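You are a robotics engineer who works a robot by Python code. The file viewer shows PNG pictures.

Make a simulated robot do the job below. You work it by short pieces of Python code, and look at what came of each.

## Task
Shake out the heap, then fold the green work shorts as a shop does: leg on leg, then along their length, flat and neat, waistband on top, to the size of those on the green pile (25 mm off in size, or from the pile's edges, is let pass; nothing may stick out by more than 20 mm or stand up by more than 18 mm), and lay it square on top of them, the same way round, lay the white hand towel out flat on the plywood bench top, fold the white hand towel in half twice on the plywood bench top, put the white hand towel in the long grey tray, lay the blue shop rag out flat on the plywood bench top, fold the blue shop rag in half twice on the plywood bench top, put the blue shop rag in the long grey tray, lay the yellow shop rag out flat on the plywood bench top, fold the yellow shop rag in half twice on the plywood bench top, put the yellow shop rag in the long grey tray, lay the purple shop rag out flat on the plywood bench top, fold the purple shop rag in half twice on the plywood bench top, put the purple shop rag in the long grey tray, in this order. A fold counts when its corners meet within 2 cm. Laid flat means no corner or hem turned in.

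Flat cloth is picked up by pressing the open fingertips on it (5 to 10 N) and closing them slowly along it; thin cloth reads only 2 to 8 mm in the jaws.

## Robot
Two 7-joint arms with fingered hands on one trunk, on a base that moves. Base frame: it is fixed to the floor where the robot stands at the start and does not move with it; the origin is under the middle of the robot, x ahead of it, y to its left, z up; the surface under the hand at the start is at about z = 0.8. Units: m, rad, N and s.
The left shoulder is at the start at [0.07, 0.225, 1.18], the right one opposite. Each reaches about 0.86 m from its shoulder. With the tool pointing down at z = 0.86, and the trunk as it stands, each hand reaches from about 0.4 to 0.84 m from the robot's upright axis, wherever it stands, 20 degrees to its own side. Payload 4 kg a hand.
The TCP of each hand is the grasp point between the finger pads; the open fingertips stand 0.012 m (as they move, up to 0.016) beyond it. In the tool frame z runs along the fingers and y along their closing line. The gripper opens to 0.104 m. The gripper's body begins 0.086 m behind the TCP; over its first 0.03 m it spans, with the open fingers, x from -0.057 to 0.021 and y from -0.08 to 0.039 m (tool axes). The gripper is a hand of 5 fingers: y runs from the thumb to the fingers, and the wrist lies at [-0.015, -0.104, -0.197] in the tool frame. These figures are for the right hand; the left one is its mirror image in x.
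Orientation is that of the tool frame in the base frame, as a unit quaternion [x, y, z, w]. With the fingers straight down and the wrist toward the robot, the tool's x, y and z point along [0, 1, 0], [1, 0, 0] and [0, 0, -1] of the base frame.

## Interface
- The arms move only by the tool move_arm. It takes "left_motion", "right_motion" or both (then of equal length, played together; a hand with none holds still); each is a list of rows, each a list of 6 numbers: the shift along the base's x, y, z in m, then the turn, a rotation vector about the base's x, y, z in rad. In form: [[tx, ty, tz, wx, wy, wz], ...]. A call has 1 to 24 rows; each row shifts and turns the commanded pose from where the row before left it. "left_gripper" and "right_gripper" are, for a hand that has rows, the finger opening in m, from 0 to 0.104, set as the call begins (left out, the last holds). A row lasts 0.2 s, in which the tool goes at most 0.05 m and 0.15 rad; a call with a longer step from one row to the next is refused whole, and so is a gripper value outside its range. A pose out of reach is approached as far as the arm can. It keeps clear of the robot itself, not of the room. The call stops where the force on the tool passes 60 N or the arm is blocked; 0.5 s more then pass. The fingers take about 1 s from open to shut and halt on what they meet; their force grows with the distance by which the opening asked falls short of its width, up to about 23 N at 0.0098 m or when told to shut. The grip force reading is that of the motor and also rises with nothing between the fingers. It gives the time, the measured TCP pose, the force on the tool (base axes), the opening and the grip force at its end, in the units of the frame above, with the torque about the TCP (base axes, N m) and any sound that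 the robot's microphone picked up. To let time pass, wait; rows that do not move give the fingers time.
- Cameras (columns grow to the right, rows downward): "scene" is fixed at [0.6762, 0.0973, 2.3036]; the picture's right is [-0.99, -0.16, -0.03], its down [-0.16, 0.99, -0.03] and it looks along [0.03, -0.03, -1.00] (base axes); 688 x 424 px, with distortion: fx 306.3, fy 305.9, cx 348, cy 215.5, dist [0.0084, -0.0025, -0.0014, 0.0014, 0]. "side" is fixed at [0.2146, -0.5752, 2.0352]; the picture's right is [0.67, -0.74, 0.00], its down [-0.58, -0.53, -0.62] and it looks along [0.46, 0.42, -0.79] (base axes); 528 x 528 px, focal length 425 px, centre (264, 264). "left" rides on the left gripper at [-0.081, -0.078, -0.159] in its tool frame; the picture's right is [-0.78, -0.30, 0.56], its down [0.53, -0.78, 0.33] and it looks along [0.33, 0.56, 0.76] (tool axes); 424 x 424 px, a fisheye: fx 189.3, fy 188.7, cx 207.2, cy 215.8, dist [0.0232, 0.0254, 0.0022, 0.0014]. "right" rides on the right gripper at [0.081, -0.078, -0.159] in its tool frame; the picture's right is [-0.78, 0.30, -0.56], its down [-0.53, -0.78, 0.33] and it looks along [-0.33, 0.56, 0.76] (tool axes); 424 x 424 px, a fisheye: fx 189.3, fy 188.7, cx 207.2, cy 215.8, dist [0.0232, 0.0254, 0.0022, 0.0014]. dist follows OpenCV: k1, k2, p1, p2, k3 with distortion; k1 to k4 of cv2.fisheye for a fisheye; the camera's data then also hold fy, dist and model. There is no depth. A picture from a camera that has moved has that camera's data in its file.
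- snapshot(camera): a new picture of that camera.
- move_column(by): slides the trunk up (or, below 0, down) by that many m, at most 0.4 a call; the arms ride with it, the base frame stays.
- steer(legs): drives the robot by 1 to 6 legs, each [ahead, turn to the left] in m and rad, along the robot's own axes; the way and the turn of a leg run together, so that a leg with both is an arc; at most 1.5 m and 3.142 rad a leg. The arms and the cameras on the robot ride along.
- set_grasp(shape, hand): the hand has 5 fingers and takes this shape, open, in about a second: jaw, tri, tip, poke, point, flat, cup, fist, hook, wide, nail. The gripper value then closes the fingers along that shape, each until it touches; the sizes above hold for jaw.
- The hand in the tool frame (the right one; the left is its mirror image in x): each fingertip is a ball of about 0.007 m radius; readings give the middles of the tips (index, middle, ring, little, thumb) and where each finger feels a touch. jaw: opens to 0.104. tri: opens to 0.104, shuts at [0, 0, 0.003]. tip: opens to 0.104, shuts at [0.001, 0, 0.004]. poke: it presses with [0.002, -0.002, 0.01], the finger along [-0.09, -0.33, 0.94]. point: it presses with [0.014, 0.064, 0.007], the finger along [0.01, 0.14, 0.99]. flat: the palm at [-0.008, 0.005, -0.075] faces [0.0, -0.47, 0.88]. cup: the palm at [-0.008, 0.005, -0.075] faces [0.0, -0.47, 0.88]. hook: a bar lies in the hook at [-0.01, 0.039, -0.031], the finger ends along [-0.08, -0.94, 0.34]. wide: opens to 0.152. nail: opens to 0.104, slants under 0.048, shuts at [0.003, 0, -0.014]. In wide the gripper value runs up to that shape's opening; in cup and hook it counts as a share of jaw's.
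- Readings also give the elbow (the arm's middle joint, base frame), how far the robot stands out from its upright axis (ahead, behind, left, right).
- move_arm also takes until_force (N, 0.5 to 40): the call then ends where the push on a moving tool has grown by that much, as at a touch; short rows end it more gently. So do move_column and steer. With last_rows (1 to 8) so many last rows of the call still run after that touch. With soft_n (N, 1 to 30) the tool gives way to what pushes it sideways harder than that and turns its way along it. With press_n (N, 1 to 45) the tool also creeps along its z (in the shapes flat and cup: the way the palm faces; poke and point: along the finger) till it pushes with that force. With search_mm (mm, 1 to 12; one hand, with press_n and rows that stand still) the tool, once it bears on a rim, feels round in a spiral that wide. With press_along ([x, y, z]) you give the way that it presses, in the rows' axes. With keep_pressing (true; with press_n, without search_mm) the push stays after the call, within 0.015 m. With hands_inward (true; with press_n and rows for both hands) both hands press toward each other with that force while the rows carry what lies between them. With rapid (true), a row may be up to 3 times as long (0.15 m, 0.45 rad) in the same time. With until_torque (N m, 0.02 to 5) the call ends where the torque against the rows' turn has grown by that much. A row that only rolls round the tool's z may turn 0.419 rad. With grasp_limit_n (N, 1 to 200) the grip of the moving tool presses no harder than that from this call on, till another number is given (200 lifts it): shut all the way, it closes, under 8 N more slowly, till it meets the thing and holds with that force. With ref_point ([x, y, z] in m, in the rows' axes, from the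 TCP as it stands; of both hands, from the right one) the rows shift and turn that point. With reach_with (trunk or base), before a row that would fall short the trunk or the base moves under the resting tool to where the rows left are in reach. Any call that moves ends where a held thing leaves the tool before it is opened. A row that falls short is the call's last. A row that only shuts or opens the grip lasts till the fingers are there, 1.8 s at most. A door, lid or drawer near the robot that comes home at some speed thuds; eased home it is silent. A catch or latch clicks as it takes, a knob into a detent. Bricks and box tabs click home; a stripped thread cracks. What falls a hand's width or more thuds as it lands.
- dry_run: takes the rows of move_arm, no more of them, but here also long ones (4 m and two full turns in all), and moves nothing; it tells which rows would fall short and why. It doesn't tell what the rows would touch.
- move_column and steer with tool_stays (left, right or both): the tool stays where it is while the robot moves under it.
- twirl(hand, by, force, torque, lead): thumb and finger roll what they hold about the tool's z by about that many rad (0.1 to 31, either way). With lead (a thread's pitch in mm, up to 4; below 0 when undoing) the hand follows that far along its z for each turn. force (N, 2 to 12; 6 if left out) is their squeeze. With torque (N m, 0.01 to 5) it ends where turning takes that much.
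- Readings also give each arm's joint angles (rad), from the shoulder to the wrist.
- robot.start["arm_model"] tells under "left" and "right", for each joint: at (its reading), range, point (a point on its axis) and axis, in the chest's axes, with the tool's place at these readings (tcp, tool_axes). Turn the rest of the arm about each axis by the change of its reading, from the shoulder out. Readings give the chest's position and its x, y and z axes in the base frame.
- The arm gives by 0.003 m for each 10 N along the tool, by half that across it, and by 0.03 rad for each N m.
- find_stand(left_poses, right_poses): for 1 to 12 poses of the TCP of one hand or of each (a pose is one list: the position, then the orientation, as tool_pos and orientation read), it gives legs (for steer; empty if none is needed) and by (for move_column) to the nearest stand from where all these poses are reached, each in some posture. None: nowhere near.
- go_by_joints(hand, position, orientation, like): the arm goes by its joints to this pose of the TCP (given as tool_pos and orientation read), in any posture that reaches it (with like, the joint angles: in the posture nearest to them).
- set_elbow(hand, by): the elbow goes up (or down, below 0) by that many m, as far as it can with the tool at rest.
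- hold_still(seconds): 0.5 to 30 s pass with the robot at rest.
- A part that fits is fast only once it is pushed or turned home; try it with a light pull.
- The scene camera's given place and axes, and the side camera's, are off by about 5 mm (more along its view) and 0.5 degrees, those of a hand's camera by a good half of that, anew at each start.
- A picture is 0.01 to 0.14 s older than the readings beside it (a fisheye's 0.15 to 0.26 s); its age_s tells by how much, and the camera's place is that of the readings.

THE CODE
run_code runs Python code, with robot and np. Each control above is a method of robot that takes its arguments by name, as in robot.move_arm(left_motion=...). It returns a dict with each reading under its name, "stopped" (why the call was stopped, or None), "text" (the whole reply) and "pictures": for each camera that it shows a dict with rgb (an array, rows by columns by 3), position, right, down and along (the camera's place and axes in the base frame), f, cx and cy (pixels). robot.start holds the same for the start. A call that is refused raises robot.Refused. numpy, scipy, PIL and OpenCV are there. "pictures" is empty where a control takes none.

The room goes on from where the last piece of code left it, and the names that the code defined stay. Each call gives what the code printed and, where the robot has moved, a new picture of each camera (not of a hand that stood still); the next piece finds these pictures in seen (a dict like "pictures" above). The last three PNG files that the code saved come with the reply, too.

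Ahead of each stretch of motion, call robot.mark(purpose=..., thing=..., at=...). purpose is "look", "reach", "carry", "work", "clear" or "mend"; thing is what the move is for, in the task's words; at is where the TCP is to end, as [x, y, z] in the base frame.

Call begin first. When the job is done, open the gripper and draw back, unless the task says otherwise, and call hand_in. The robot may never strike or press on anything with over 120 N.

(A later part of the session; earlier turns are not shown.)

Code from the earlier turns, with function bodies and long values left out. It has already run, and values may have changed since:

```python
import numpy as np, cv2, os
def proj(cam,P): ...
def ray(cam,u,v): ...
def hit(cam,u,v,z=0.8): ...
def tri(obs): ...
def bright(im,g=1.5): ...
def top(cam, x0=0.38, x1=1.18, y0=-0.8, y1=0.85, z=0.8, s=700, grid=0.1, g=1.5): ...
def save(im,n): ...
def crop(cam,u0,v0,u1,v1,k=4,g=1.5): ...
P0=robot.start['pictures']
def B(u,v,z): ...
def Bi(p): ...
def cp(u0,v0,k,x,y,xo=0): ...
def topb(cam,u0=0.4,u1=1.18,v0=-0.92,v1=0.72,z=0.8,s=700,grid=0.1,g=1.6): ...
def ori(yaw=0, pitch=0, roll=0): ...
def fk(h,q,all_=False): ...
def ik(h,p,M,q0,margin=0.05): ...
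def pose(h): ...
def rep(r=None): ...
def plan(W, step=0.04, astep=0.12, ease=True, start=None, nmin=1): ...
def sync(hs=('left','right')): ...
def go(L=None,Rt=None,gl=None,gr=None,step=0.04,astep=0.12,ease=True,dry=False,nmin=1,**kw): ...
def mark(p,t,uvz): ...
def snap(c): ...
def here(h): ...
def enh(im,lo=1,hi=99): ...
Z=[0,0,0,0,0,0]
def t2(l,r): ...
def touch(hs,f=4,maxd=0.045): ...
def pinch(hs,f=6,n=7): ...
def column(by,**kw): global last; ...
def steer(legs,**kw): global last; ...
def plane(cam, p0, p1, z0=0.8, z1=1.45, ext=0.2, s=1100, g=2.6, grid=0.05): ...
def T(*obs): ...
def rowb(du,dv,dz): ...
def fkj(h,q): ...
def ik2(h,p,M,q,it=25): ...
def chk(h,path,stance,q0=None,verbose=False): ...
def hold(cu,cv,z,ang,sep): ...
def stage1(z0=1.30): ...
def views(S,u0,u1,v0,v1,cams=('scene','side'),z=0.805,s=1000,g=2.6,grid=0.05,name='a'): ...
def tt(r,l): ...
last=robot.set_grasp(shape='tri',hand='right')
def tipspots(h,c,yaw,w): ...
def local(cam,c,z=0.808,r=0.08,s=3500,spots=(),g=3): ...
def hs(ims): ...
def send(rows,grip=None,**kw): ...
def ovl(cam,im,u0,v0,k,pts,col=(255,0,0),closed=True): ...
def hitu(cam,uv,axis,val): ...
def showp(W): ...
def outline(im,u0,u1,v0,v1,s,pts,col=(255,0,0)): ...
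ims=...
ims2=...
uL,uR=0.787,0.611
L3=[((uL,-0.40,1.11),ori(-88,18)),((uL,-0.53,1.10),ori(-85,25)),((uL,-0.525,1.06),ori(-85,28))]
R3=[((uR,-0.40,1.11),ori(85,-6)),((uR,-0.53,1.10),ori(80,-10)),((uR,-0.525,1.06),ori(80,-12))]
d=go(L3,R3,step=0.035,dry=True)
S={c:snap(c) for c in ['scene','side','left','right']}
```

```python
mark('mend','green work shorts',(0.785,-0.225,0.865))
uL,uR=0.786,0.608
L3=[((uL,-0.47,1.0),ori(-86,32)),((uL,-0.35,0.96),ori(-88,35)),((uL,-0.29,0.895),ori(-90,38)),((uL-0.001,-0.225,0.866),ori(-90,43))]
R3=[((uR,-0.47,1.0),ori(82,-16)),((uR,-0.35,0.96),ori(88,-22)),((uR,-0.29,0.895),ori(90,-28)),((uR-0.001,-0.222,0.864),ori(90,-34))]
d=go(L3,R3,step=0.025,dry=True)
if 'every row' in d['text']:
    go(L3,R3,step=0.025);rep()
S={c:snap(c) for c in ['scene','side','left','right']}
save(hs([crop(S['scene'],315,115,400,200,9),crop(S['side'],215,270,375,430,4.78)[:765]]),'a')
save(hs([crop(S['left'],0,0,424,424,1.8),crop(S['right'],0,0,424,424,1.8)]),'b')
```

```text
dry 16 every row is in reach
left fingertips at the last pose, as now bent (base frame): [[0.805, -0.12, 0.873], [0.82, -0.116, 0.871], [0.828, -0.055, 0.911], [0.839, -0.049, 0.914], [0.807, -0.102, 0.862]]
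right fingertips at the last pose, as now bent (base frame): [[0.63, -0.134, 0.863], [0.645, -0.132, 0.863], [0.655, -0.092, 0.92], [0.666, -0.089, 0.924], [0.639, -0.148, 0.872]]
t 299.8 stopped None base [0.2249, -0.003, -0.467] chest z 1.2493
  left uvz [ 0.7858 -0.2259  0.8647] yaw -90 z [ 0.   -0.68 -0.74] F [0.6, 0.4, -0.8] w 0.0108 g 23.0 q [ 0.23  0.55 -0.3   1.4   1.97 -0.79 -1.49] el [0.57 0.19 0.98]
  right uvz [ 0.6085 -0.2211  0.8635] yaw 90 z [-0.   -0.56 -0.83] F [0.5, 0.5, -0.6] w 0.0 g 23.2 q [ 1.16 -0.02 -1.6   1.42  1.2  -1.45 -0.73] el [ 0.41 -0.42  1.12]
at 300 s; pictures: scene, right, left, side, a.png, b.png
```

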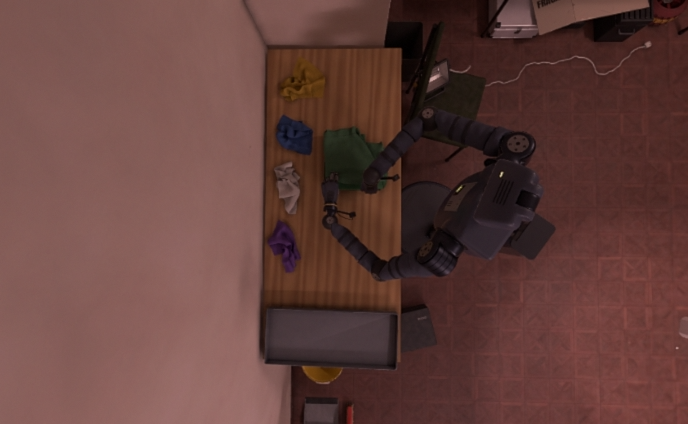

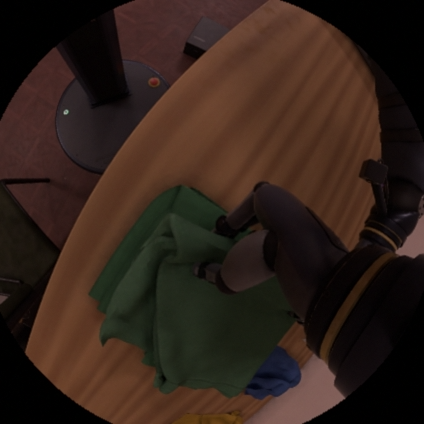

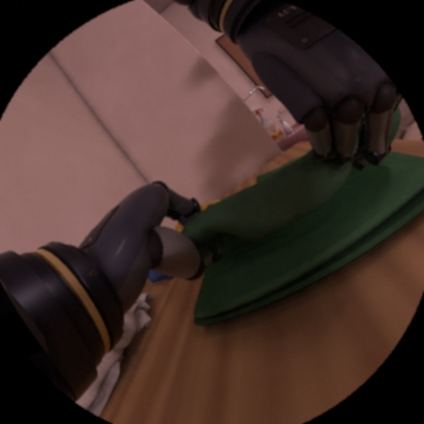

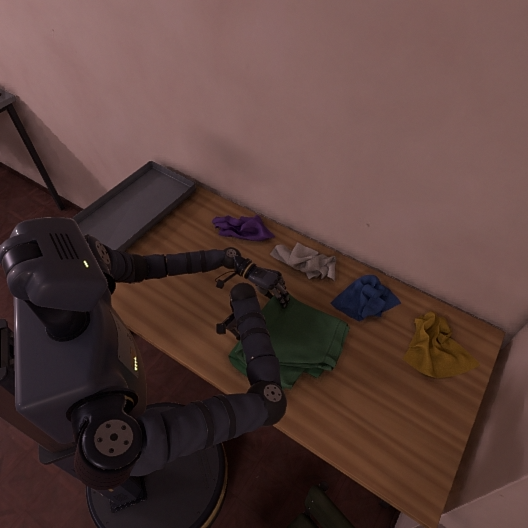

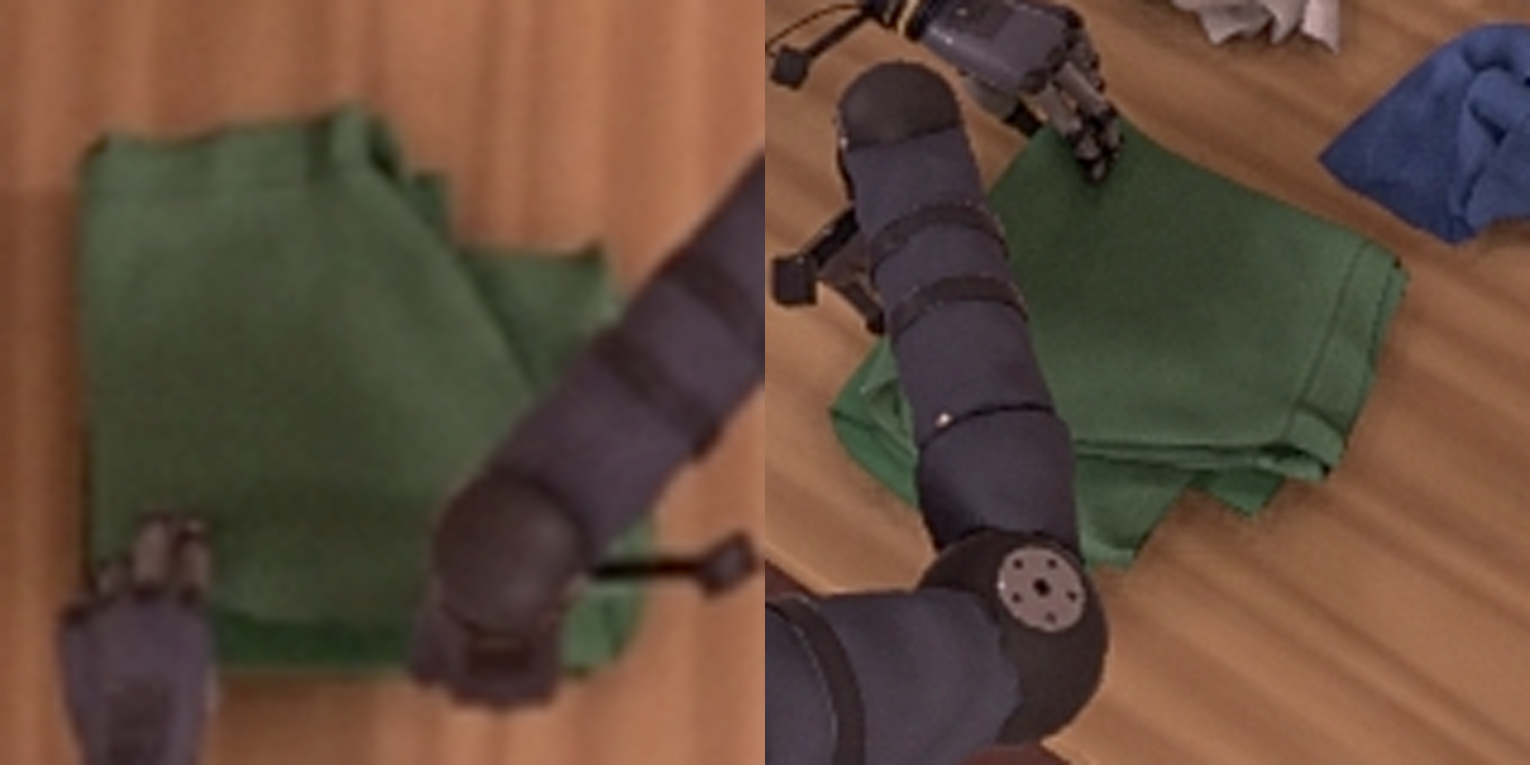

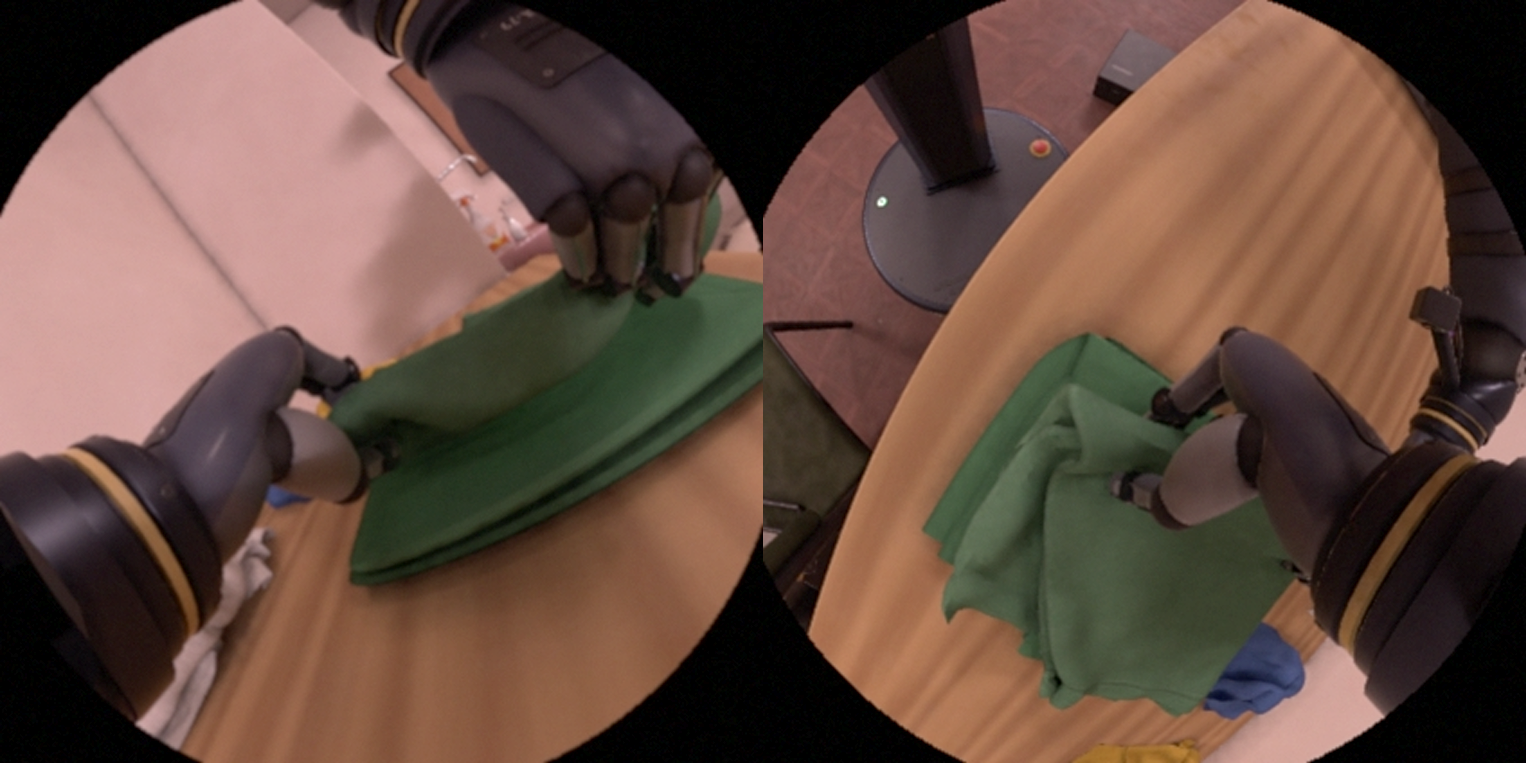

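```python
mark('mend','green work shorts',(0.784,-0.215,0.857))
L3=[((0.784,-0.215,0.857),ori(-90,45))]
R3=[((0.606,-0.205,0.854),ori(90,-38))]
d=go(L3,R3,step=0.008,dry=True)
if 'every row' in d['text']:
    go(L3,R3,step=0.008);rep()
    mark('clear','green work shorts',(0.785,-0.11,0.94))
    send({'left':[Z]*2,'right':[Z]*2},{'left':0.026,'right':0.026})
    L3=[((0.784,-0.175,0.872),ori(-90,45)),((0.79,-0.11,0.94),ori(-90,30))]
    R3=[((0.606,-0.165,0.872),ori(90,-36)),((0.60,-0.115,0.94),ori(90,-22))]
    go(L3,R3,step=0.02);rep()
S={c:snap(c) for c in ['scene','side','left','right']}
save(hs([crop(S['scene'],315,115,400,200,9),crop(S['side'],215,270,375,430,4.78)[:765]]),'a')
save(np.hstack([topb(S[c],0.48,0.90,-0.50,-0.10,z=0.85,s=1500,g=2.2,grid=0.05) for c in ['scene','right','side']]),'b')
save(hs([crop(S['right'],60,225,280,424,4,g=2.2),crop(S['left'],200,120,400,319,4,g=2.2)]),'c')
```

```text
dry 4 every row is in reach
left fingertips at the last pose, as now bent (base frame): [[0.803, -0.11, 0.864], [0.817, -0.106, 0.863], [0.825, -0.044, 0.9], [0.836, -0.038, 0.903], [0.804, -0.093, 0.853]]
right fingertips at the last pose, as now bent (base frame): [[0.624, -0.118, 0.854], [0.641, -0.115, 0.854], [0.651, -0.071, 0.907], [0.662, -0.068, 0.911], [0.636, -0.132, 0.865]]
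t 301.1 stopped None base [0.225, -0.003, -0.467] chest z 1.2492
  left uvz [ 0.7845 -0.2153  0.8571] yaw -90 z [ 0.01 -0.7  -0.71] F [0.2, 0.8, 0.2] w 0.0108 g 22.9 q [ 0.2   0.53 -0.25  1.37  2.02 -0.84 -1.57] el [0.56 0.19 0.97]
  right uvz [ 0.6085 -0.2049  0.8529] yaw 90 z [-0.   -0.61 -0.79] F [0.0, -1.2, 0.4] w 0.0 g 22.7 q [ 1.13 -0.09 -1.62  1.38  1.14 -1.49 -0.69] el [ 0.41 -0.39  1.11]
t 304.3 stopped None base [0.2249, -0.003, -0.467] chest z 1.2489
  left uvz [ 0.7896 -0.1109  0.9404] yaw -90 z [ 0.   -0.49 -0.87] F [0.3, 0.3, 0.4] w 0.0267 g 0.1 q [ 0.09  0.99 -0.21  1.74  1.95 -0.79 -1.11] el [0.59 0.3  1.07]
  right uvz [ 0.5989 -0.116   0.9413] yaw 90 z [ 0.   -0.37 -0.93] F [-0.2, 0.1, -0.1] w 0.0258 g 0.0 q [ 1.23 -0.13 -1.5   1.52  1.36 -1.44 -0.58] el [ 0.43 -0.39  1.14]
at 304 s; pictures: scene, right, left, side, a.png, b.png, c.png
```

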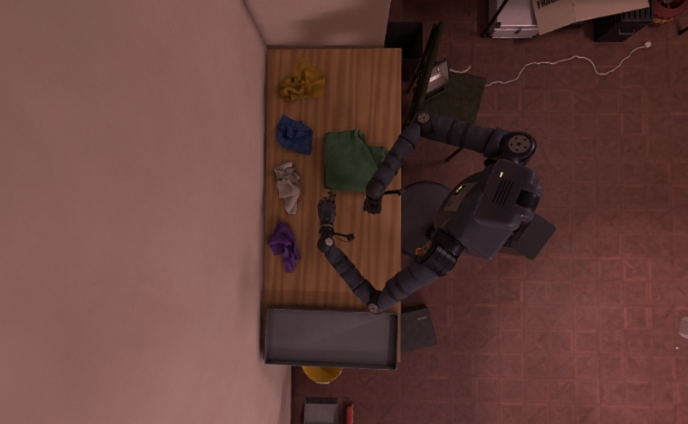

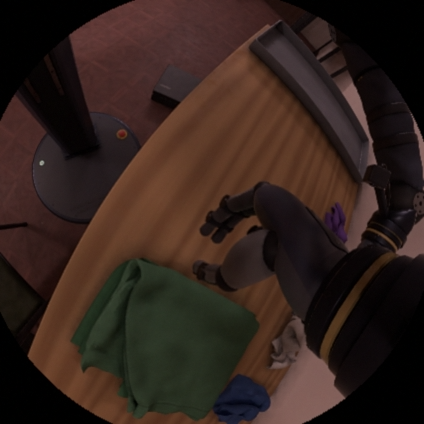

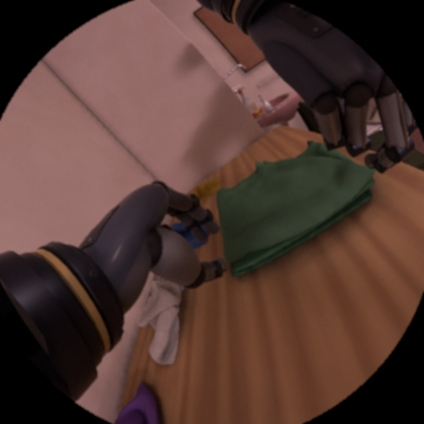

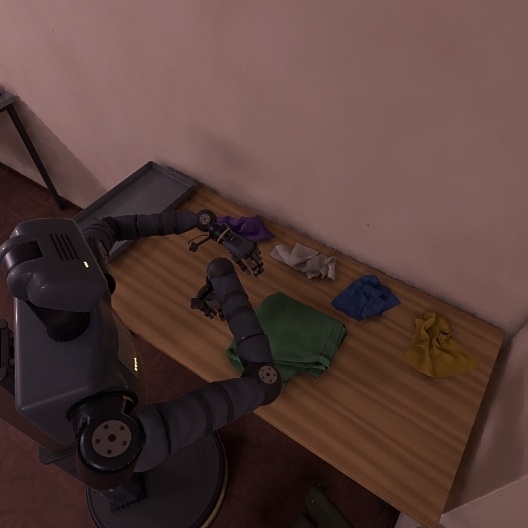

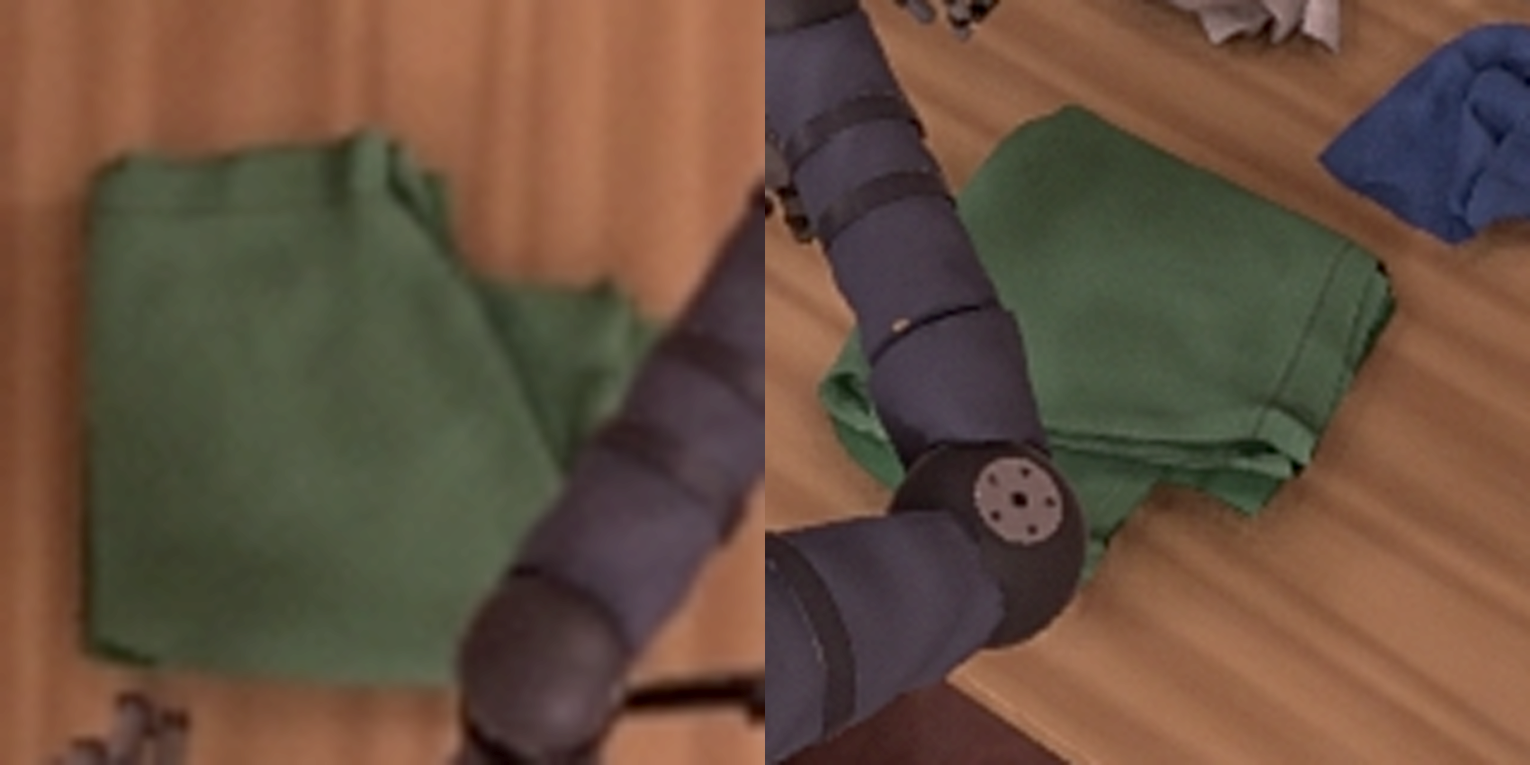

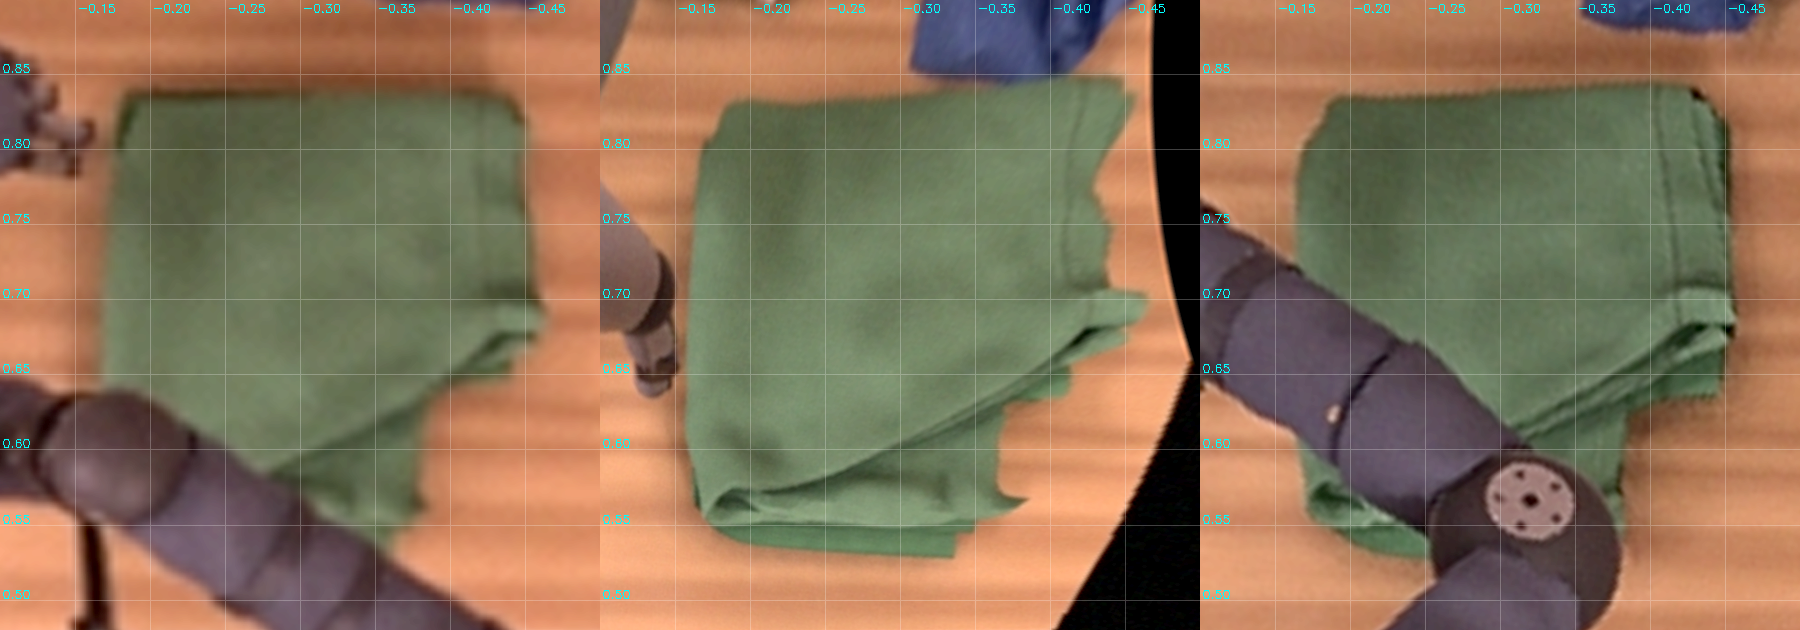

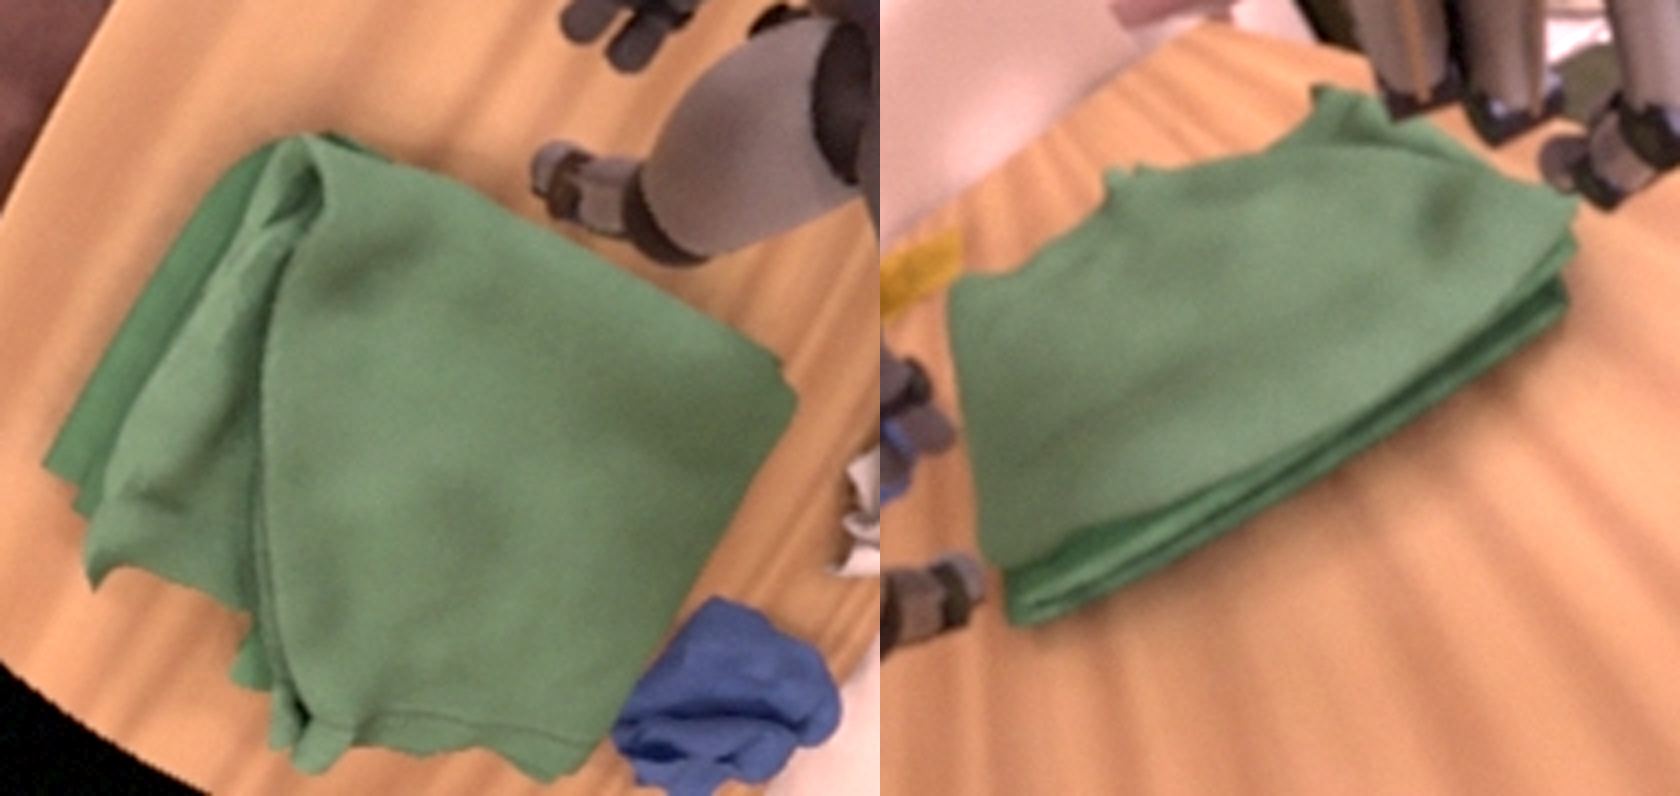

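```python
def zoom(cam,c,r,k=None,g=2.4,size=700):
    uv=proj(cam,B(*c)[None])[0];u,v=int(round(uv[0])),int(round(uv[1]))
    H,W=cam['rgb'].shape[:2];u0=min(max(u-r,0),W-2*r);v0=min(max(v-r,0),H-2*r)
    return crop(cam,u0,v0,u0+2*r,v0+2*r,size/(2*r),g=g),(u0,v0,size/(2*r))
a,ia=zoom(S['side'],(0.755,-0.44,0.85),36,size=840);b,ib=zoom(S['right'],(0.755,-0.42,0.85),55,size=840)
save(hs([a,b]),'a');print(ia,ib)
save(np.hstack([plane(S['side'],B(0.66,-0.447,0),B(0.84,-0.447,0),0.79,0.90,0.03,4000,grid=0.01)]),'b')
print([ (c,Bi(S[c]['position']).round(3)) for c in S])
```

```text
(298, 310, 11.666666666666666) (118, 314, 7.636363636363637)
[('scene', array([ 0.683, -0.005,  2.304])), ('side', array([ 0.126, -0.601,  2.035])), ('left', array([0.709, 0.037, 1.039])), ('right', array([ 0.518, -0.129,  1.117]))]
at 304 s; pictures: a.png, b.png
```

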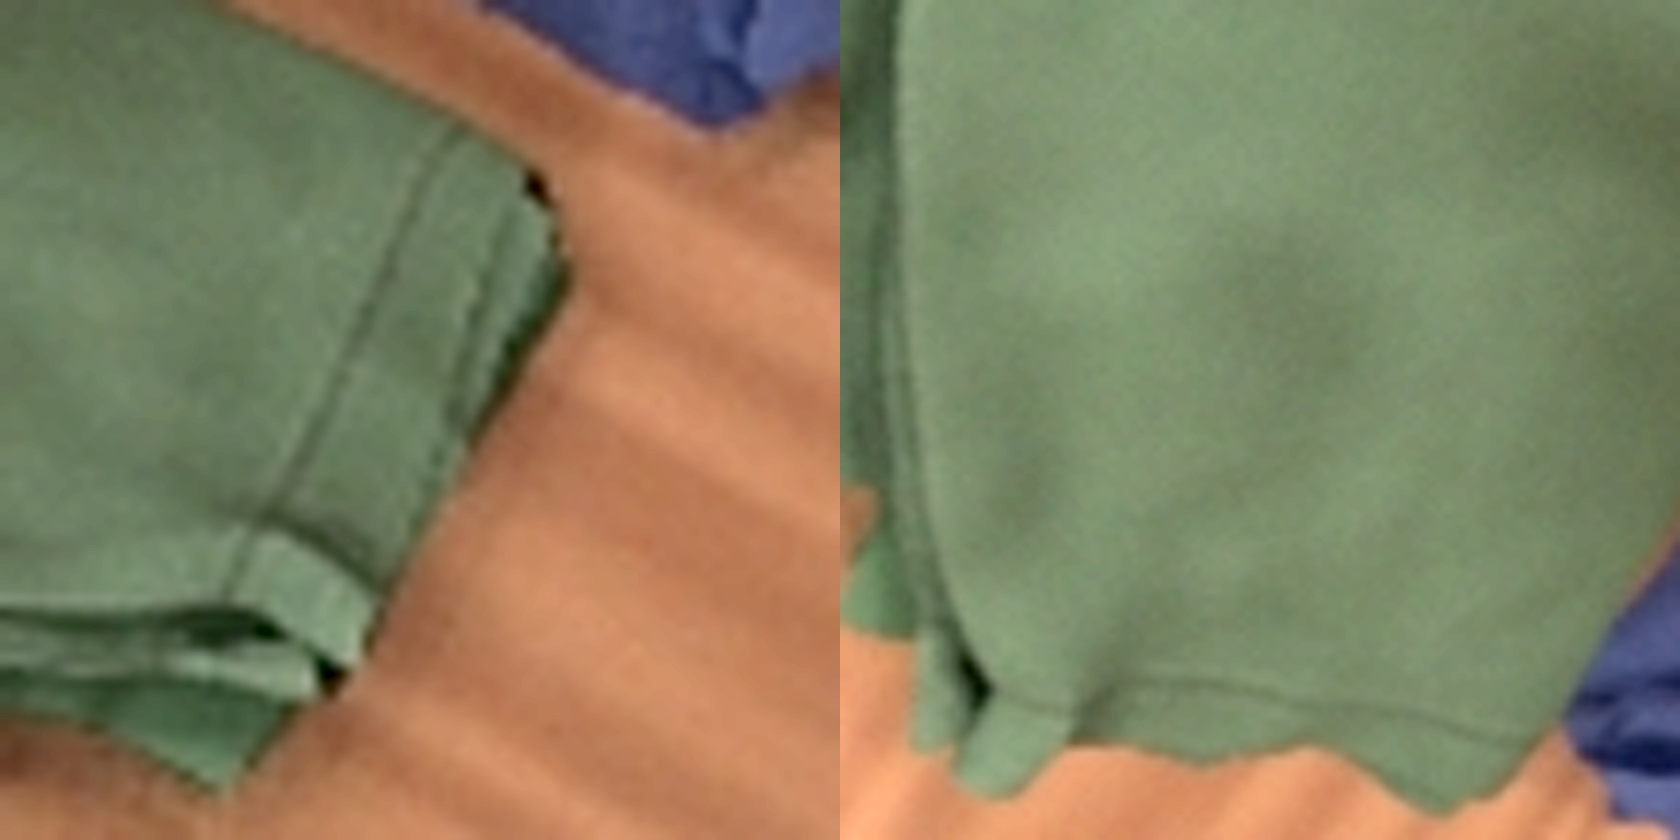

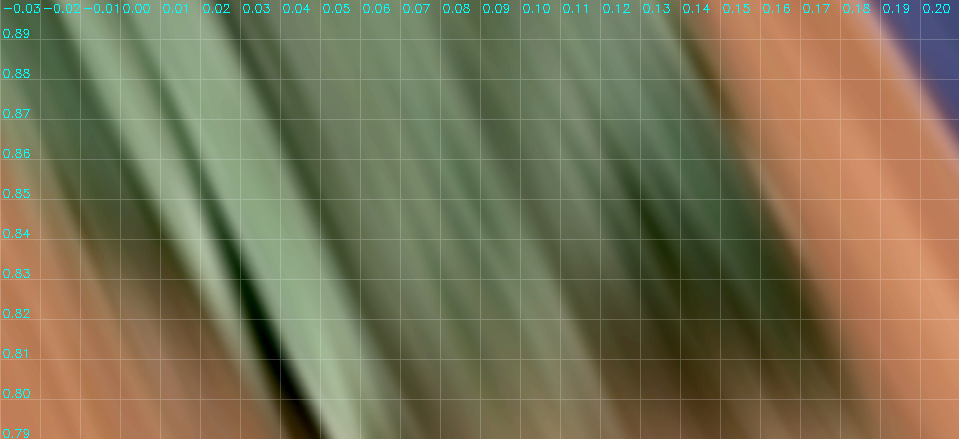

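```python
mark('work','green work shorts',(0.758,-0.41,0.85))
R3=[((0.66,-0.27,0.97),ori(50,-8)),((0.75,-0.41,0.93),ori(8,0)),((0.758,-0.432,0.885),ori(0,0))]
d=go(None,R3,step=0.04,dry=True)
if 'every row' in d['text']:
    go(None,R3,None,0.104,step=0.04);rep()
S={c:snap(c) for c in ['scene','side','left','right']}
save(hs([crop(S['scene'],315,115,400,200,9),crop(S['side'],215,270,375,430,4.78)[:765]]),'a')
save(hs([crop(S['left'],0,0,424,424,1.8),crop(S['right'],0,0,424,424,1.8)]),'b')
def tips(h):
    p,r=pose(h);return np.array([Bi(p+r.apply(t)) for t in last[h+'_fingertips']])
print(tips('right').round(3))
```

```text
dry 15 every row is in reach
right fingertips at the last pose, as now bent (base frame): [[0.832, -0.303, 0.881], [0.834, -0.32, 0.881], [0.81, -0.34, 0.94], [0.811, -0.351, 0.947], [0.793, -0.318, 0.882]]
t 307.8 stopped None base [0.225, -0.003, -0.467] chest z 1.2498
  left uvz [ 0.7893 -0.1109  0.9399] yaw -90 z [ 0.   -0.5  -0.87] F [-1.6, -0.7, 0.7] w 0.0267 g 0.2 q [ 0.09  0.98 -0.21  1.74  1.95 -0.79 -1.11] el [0.59 0.31 1.07]
  right uvz [ 0.7567 -0.4324  0.8838] yaw 0 z [ 0. -0. -1.] F [0.1, 0.1, 0.8] w 0.0967 g 0.1 q [ 1.1   0.25 -1.25  1.1   0.95 -0.88  0.21] el [ 0.34 -0.48  1.11]
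[[ 0.815 -0.423  0.881]
 [ 0.816 -0.44   0.879]
 [ 0.75  -0.458  0.939]
 [ 0.748 -0.467  0.946]
 [ 0.697 -0.433  0.882]]
at 308 s; pictures: scene, right, side, a.png, b.png
```

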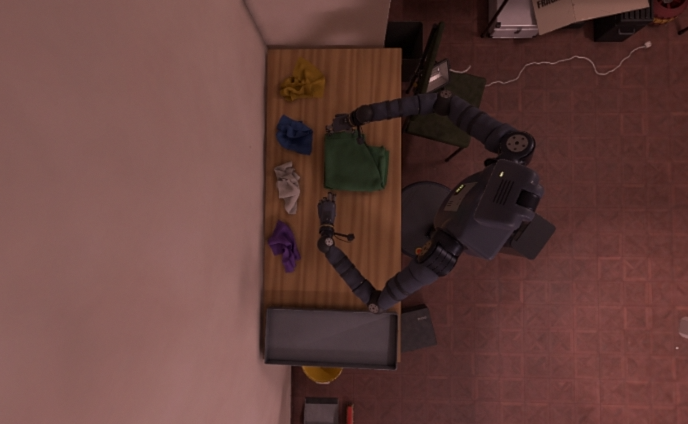

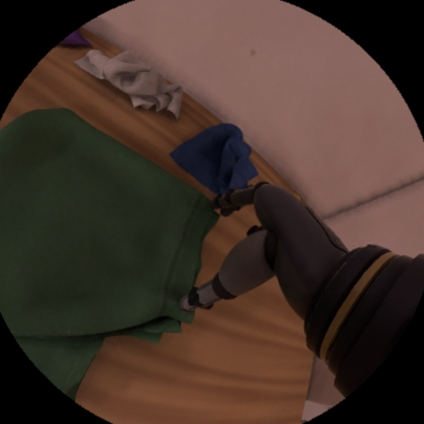

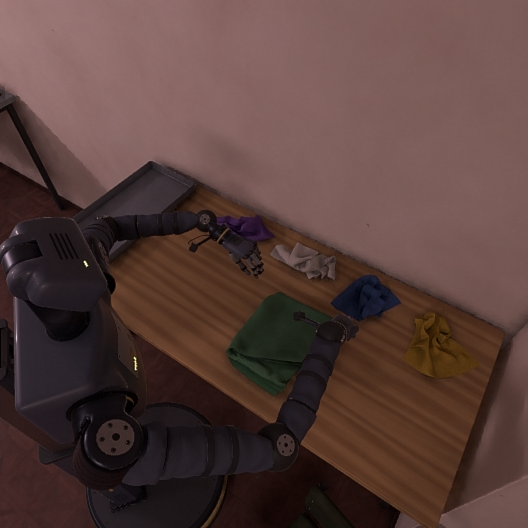

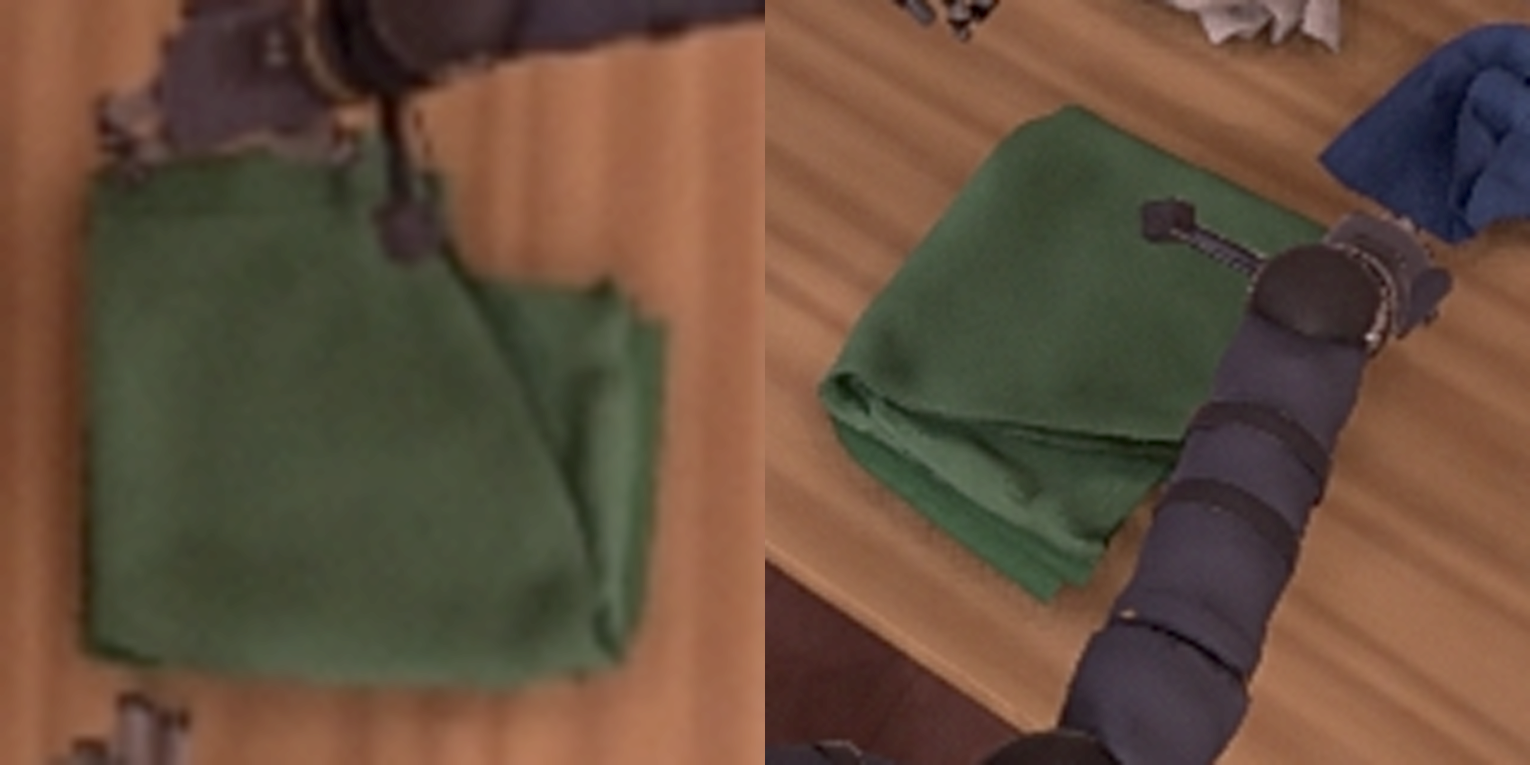

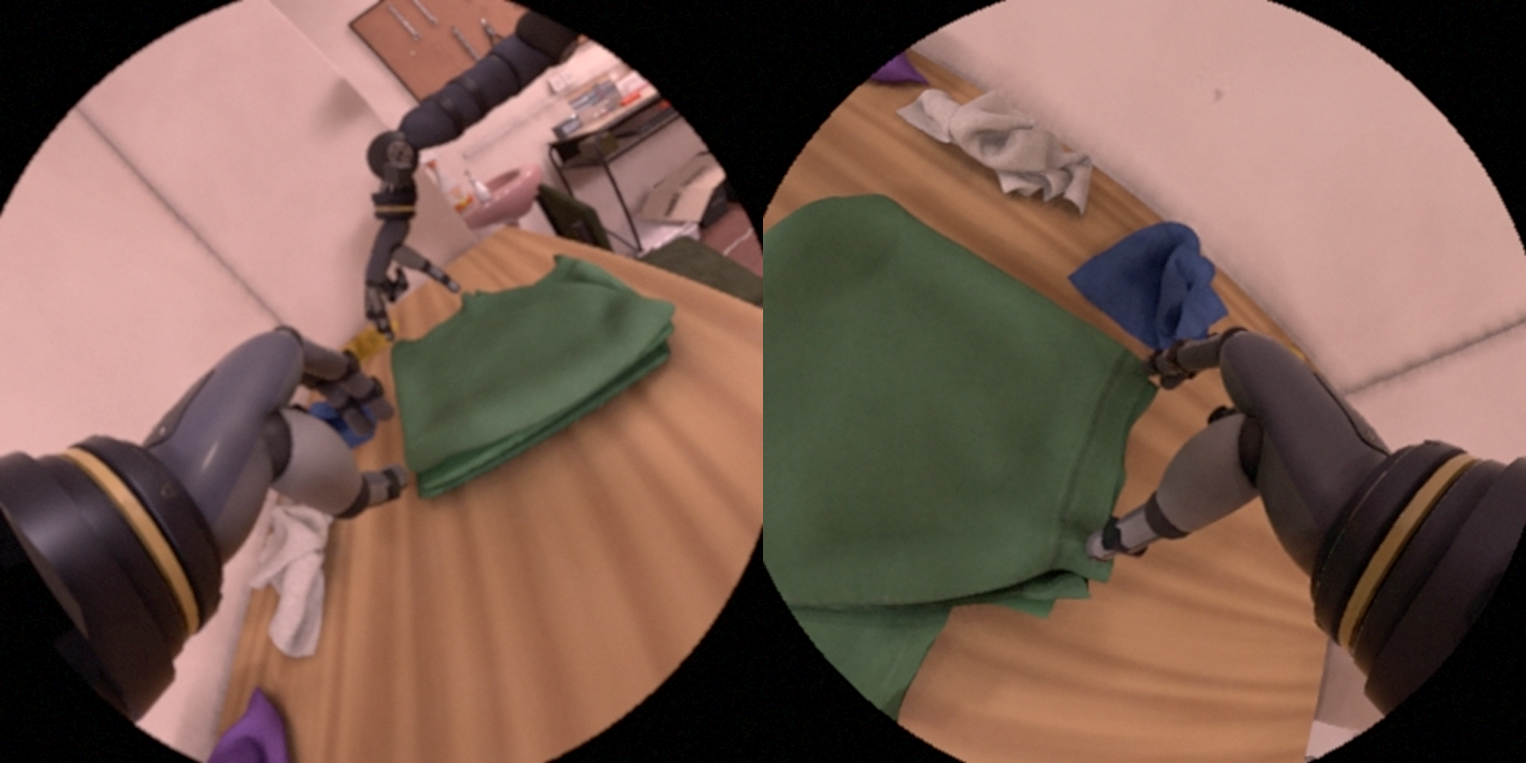

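```python
S_b=S
go(None,[((0.757,-0.426,0.862),ori(0,0))],step=0.02)
touch('right',f=2,maxd=0.025);rep()
send({'right':[Z]*2+[rowb(0,0.003,0)]*6+[Z]},press_n=2.5);rep()
S={c:snap(c) for c in ['scene','side','left','right']}
save(hs([crop(S['scene'],315,115,400,200,9),crop(S['side'],215,270,375,430,4.78)[:765]]),'a')
save(hs([crop(S['left'],200,120,400,320,3.8,g=2.2),crop(S['right'],0,0,424,424,1.8)[:760]]),'b')
```

```text
t 312.3 stopped stopped in row 5 (right hand): the force on the tool changed by as much as was asked; the commanded pose now lies on the row's line, as far along as the tool got base [0.225, -0.003, -0.467] chest z 1.2498
  left uvz [ 0.7906 -0.1112  0.9394] yaw -90 z [ 0.   -0.5  -0.87] F [0.3, -0.3, -0.3] w 0.0267 g 0.1 q [ 0.09  0.98 -0.21  1.74  1.95 -0.79 -1.11] el [0.59 0.31 1.07]
  right uvz [ 0.7562 -0.4253  0.8493] yaw 0 z [ 0. -0. -1.] F [0.4, -0.8, 1.9] w 0.0963 g 0.1 q [ 1.04  0.22 -1.26  1.04  0.92 -0.82  0.2 ] el [ 0.35 -0.47  1.09]
t 314.7 stopped None base [0.225, -0.003, -0.465] chest z 1.2498
  left uvz [ 0.7904 -0.1112  0.9396] yaw -90 z [ 0.   -0.5  -0.87] F [0.0, 0.6, 0.3] w 0.0267 g 0.2 q [ 0.09  0.98 -0.21  1.74  1.95 -0.79 -1.11] el [0.59 0.31 1.07]
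  right uvz [ 0.7571 -0.4076  0.8482] yaw 0 z [ 0.01 -0.   -1.  ] F [1.6, -1.9, 3.1] w 0.0916 g 0.1 q [ 1.03  0.21 -1.27  1.07  0.86 -0.83  0.26] el [ 0.35 -0.47  1.09]
at 315 s; pictures: scene, right, side, a.png, b.png
```

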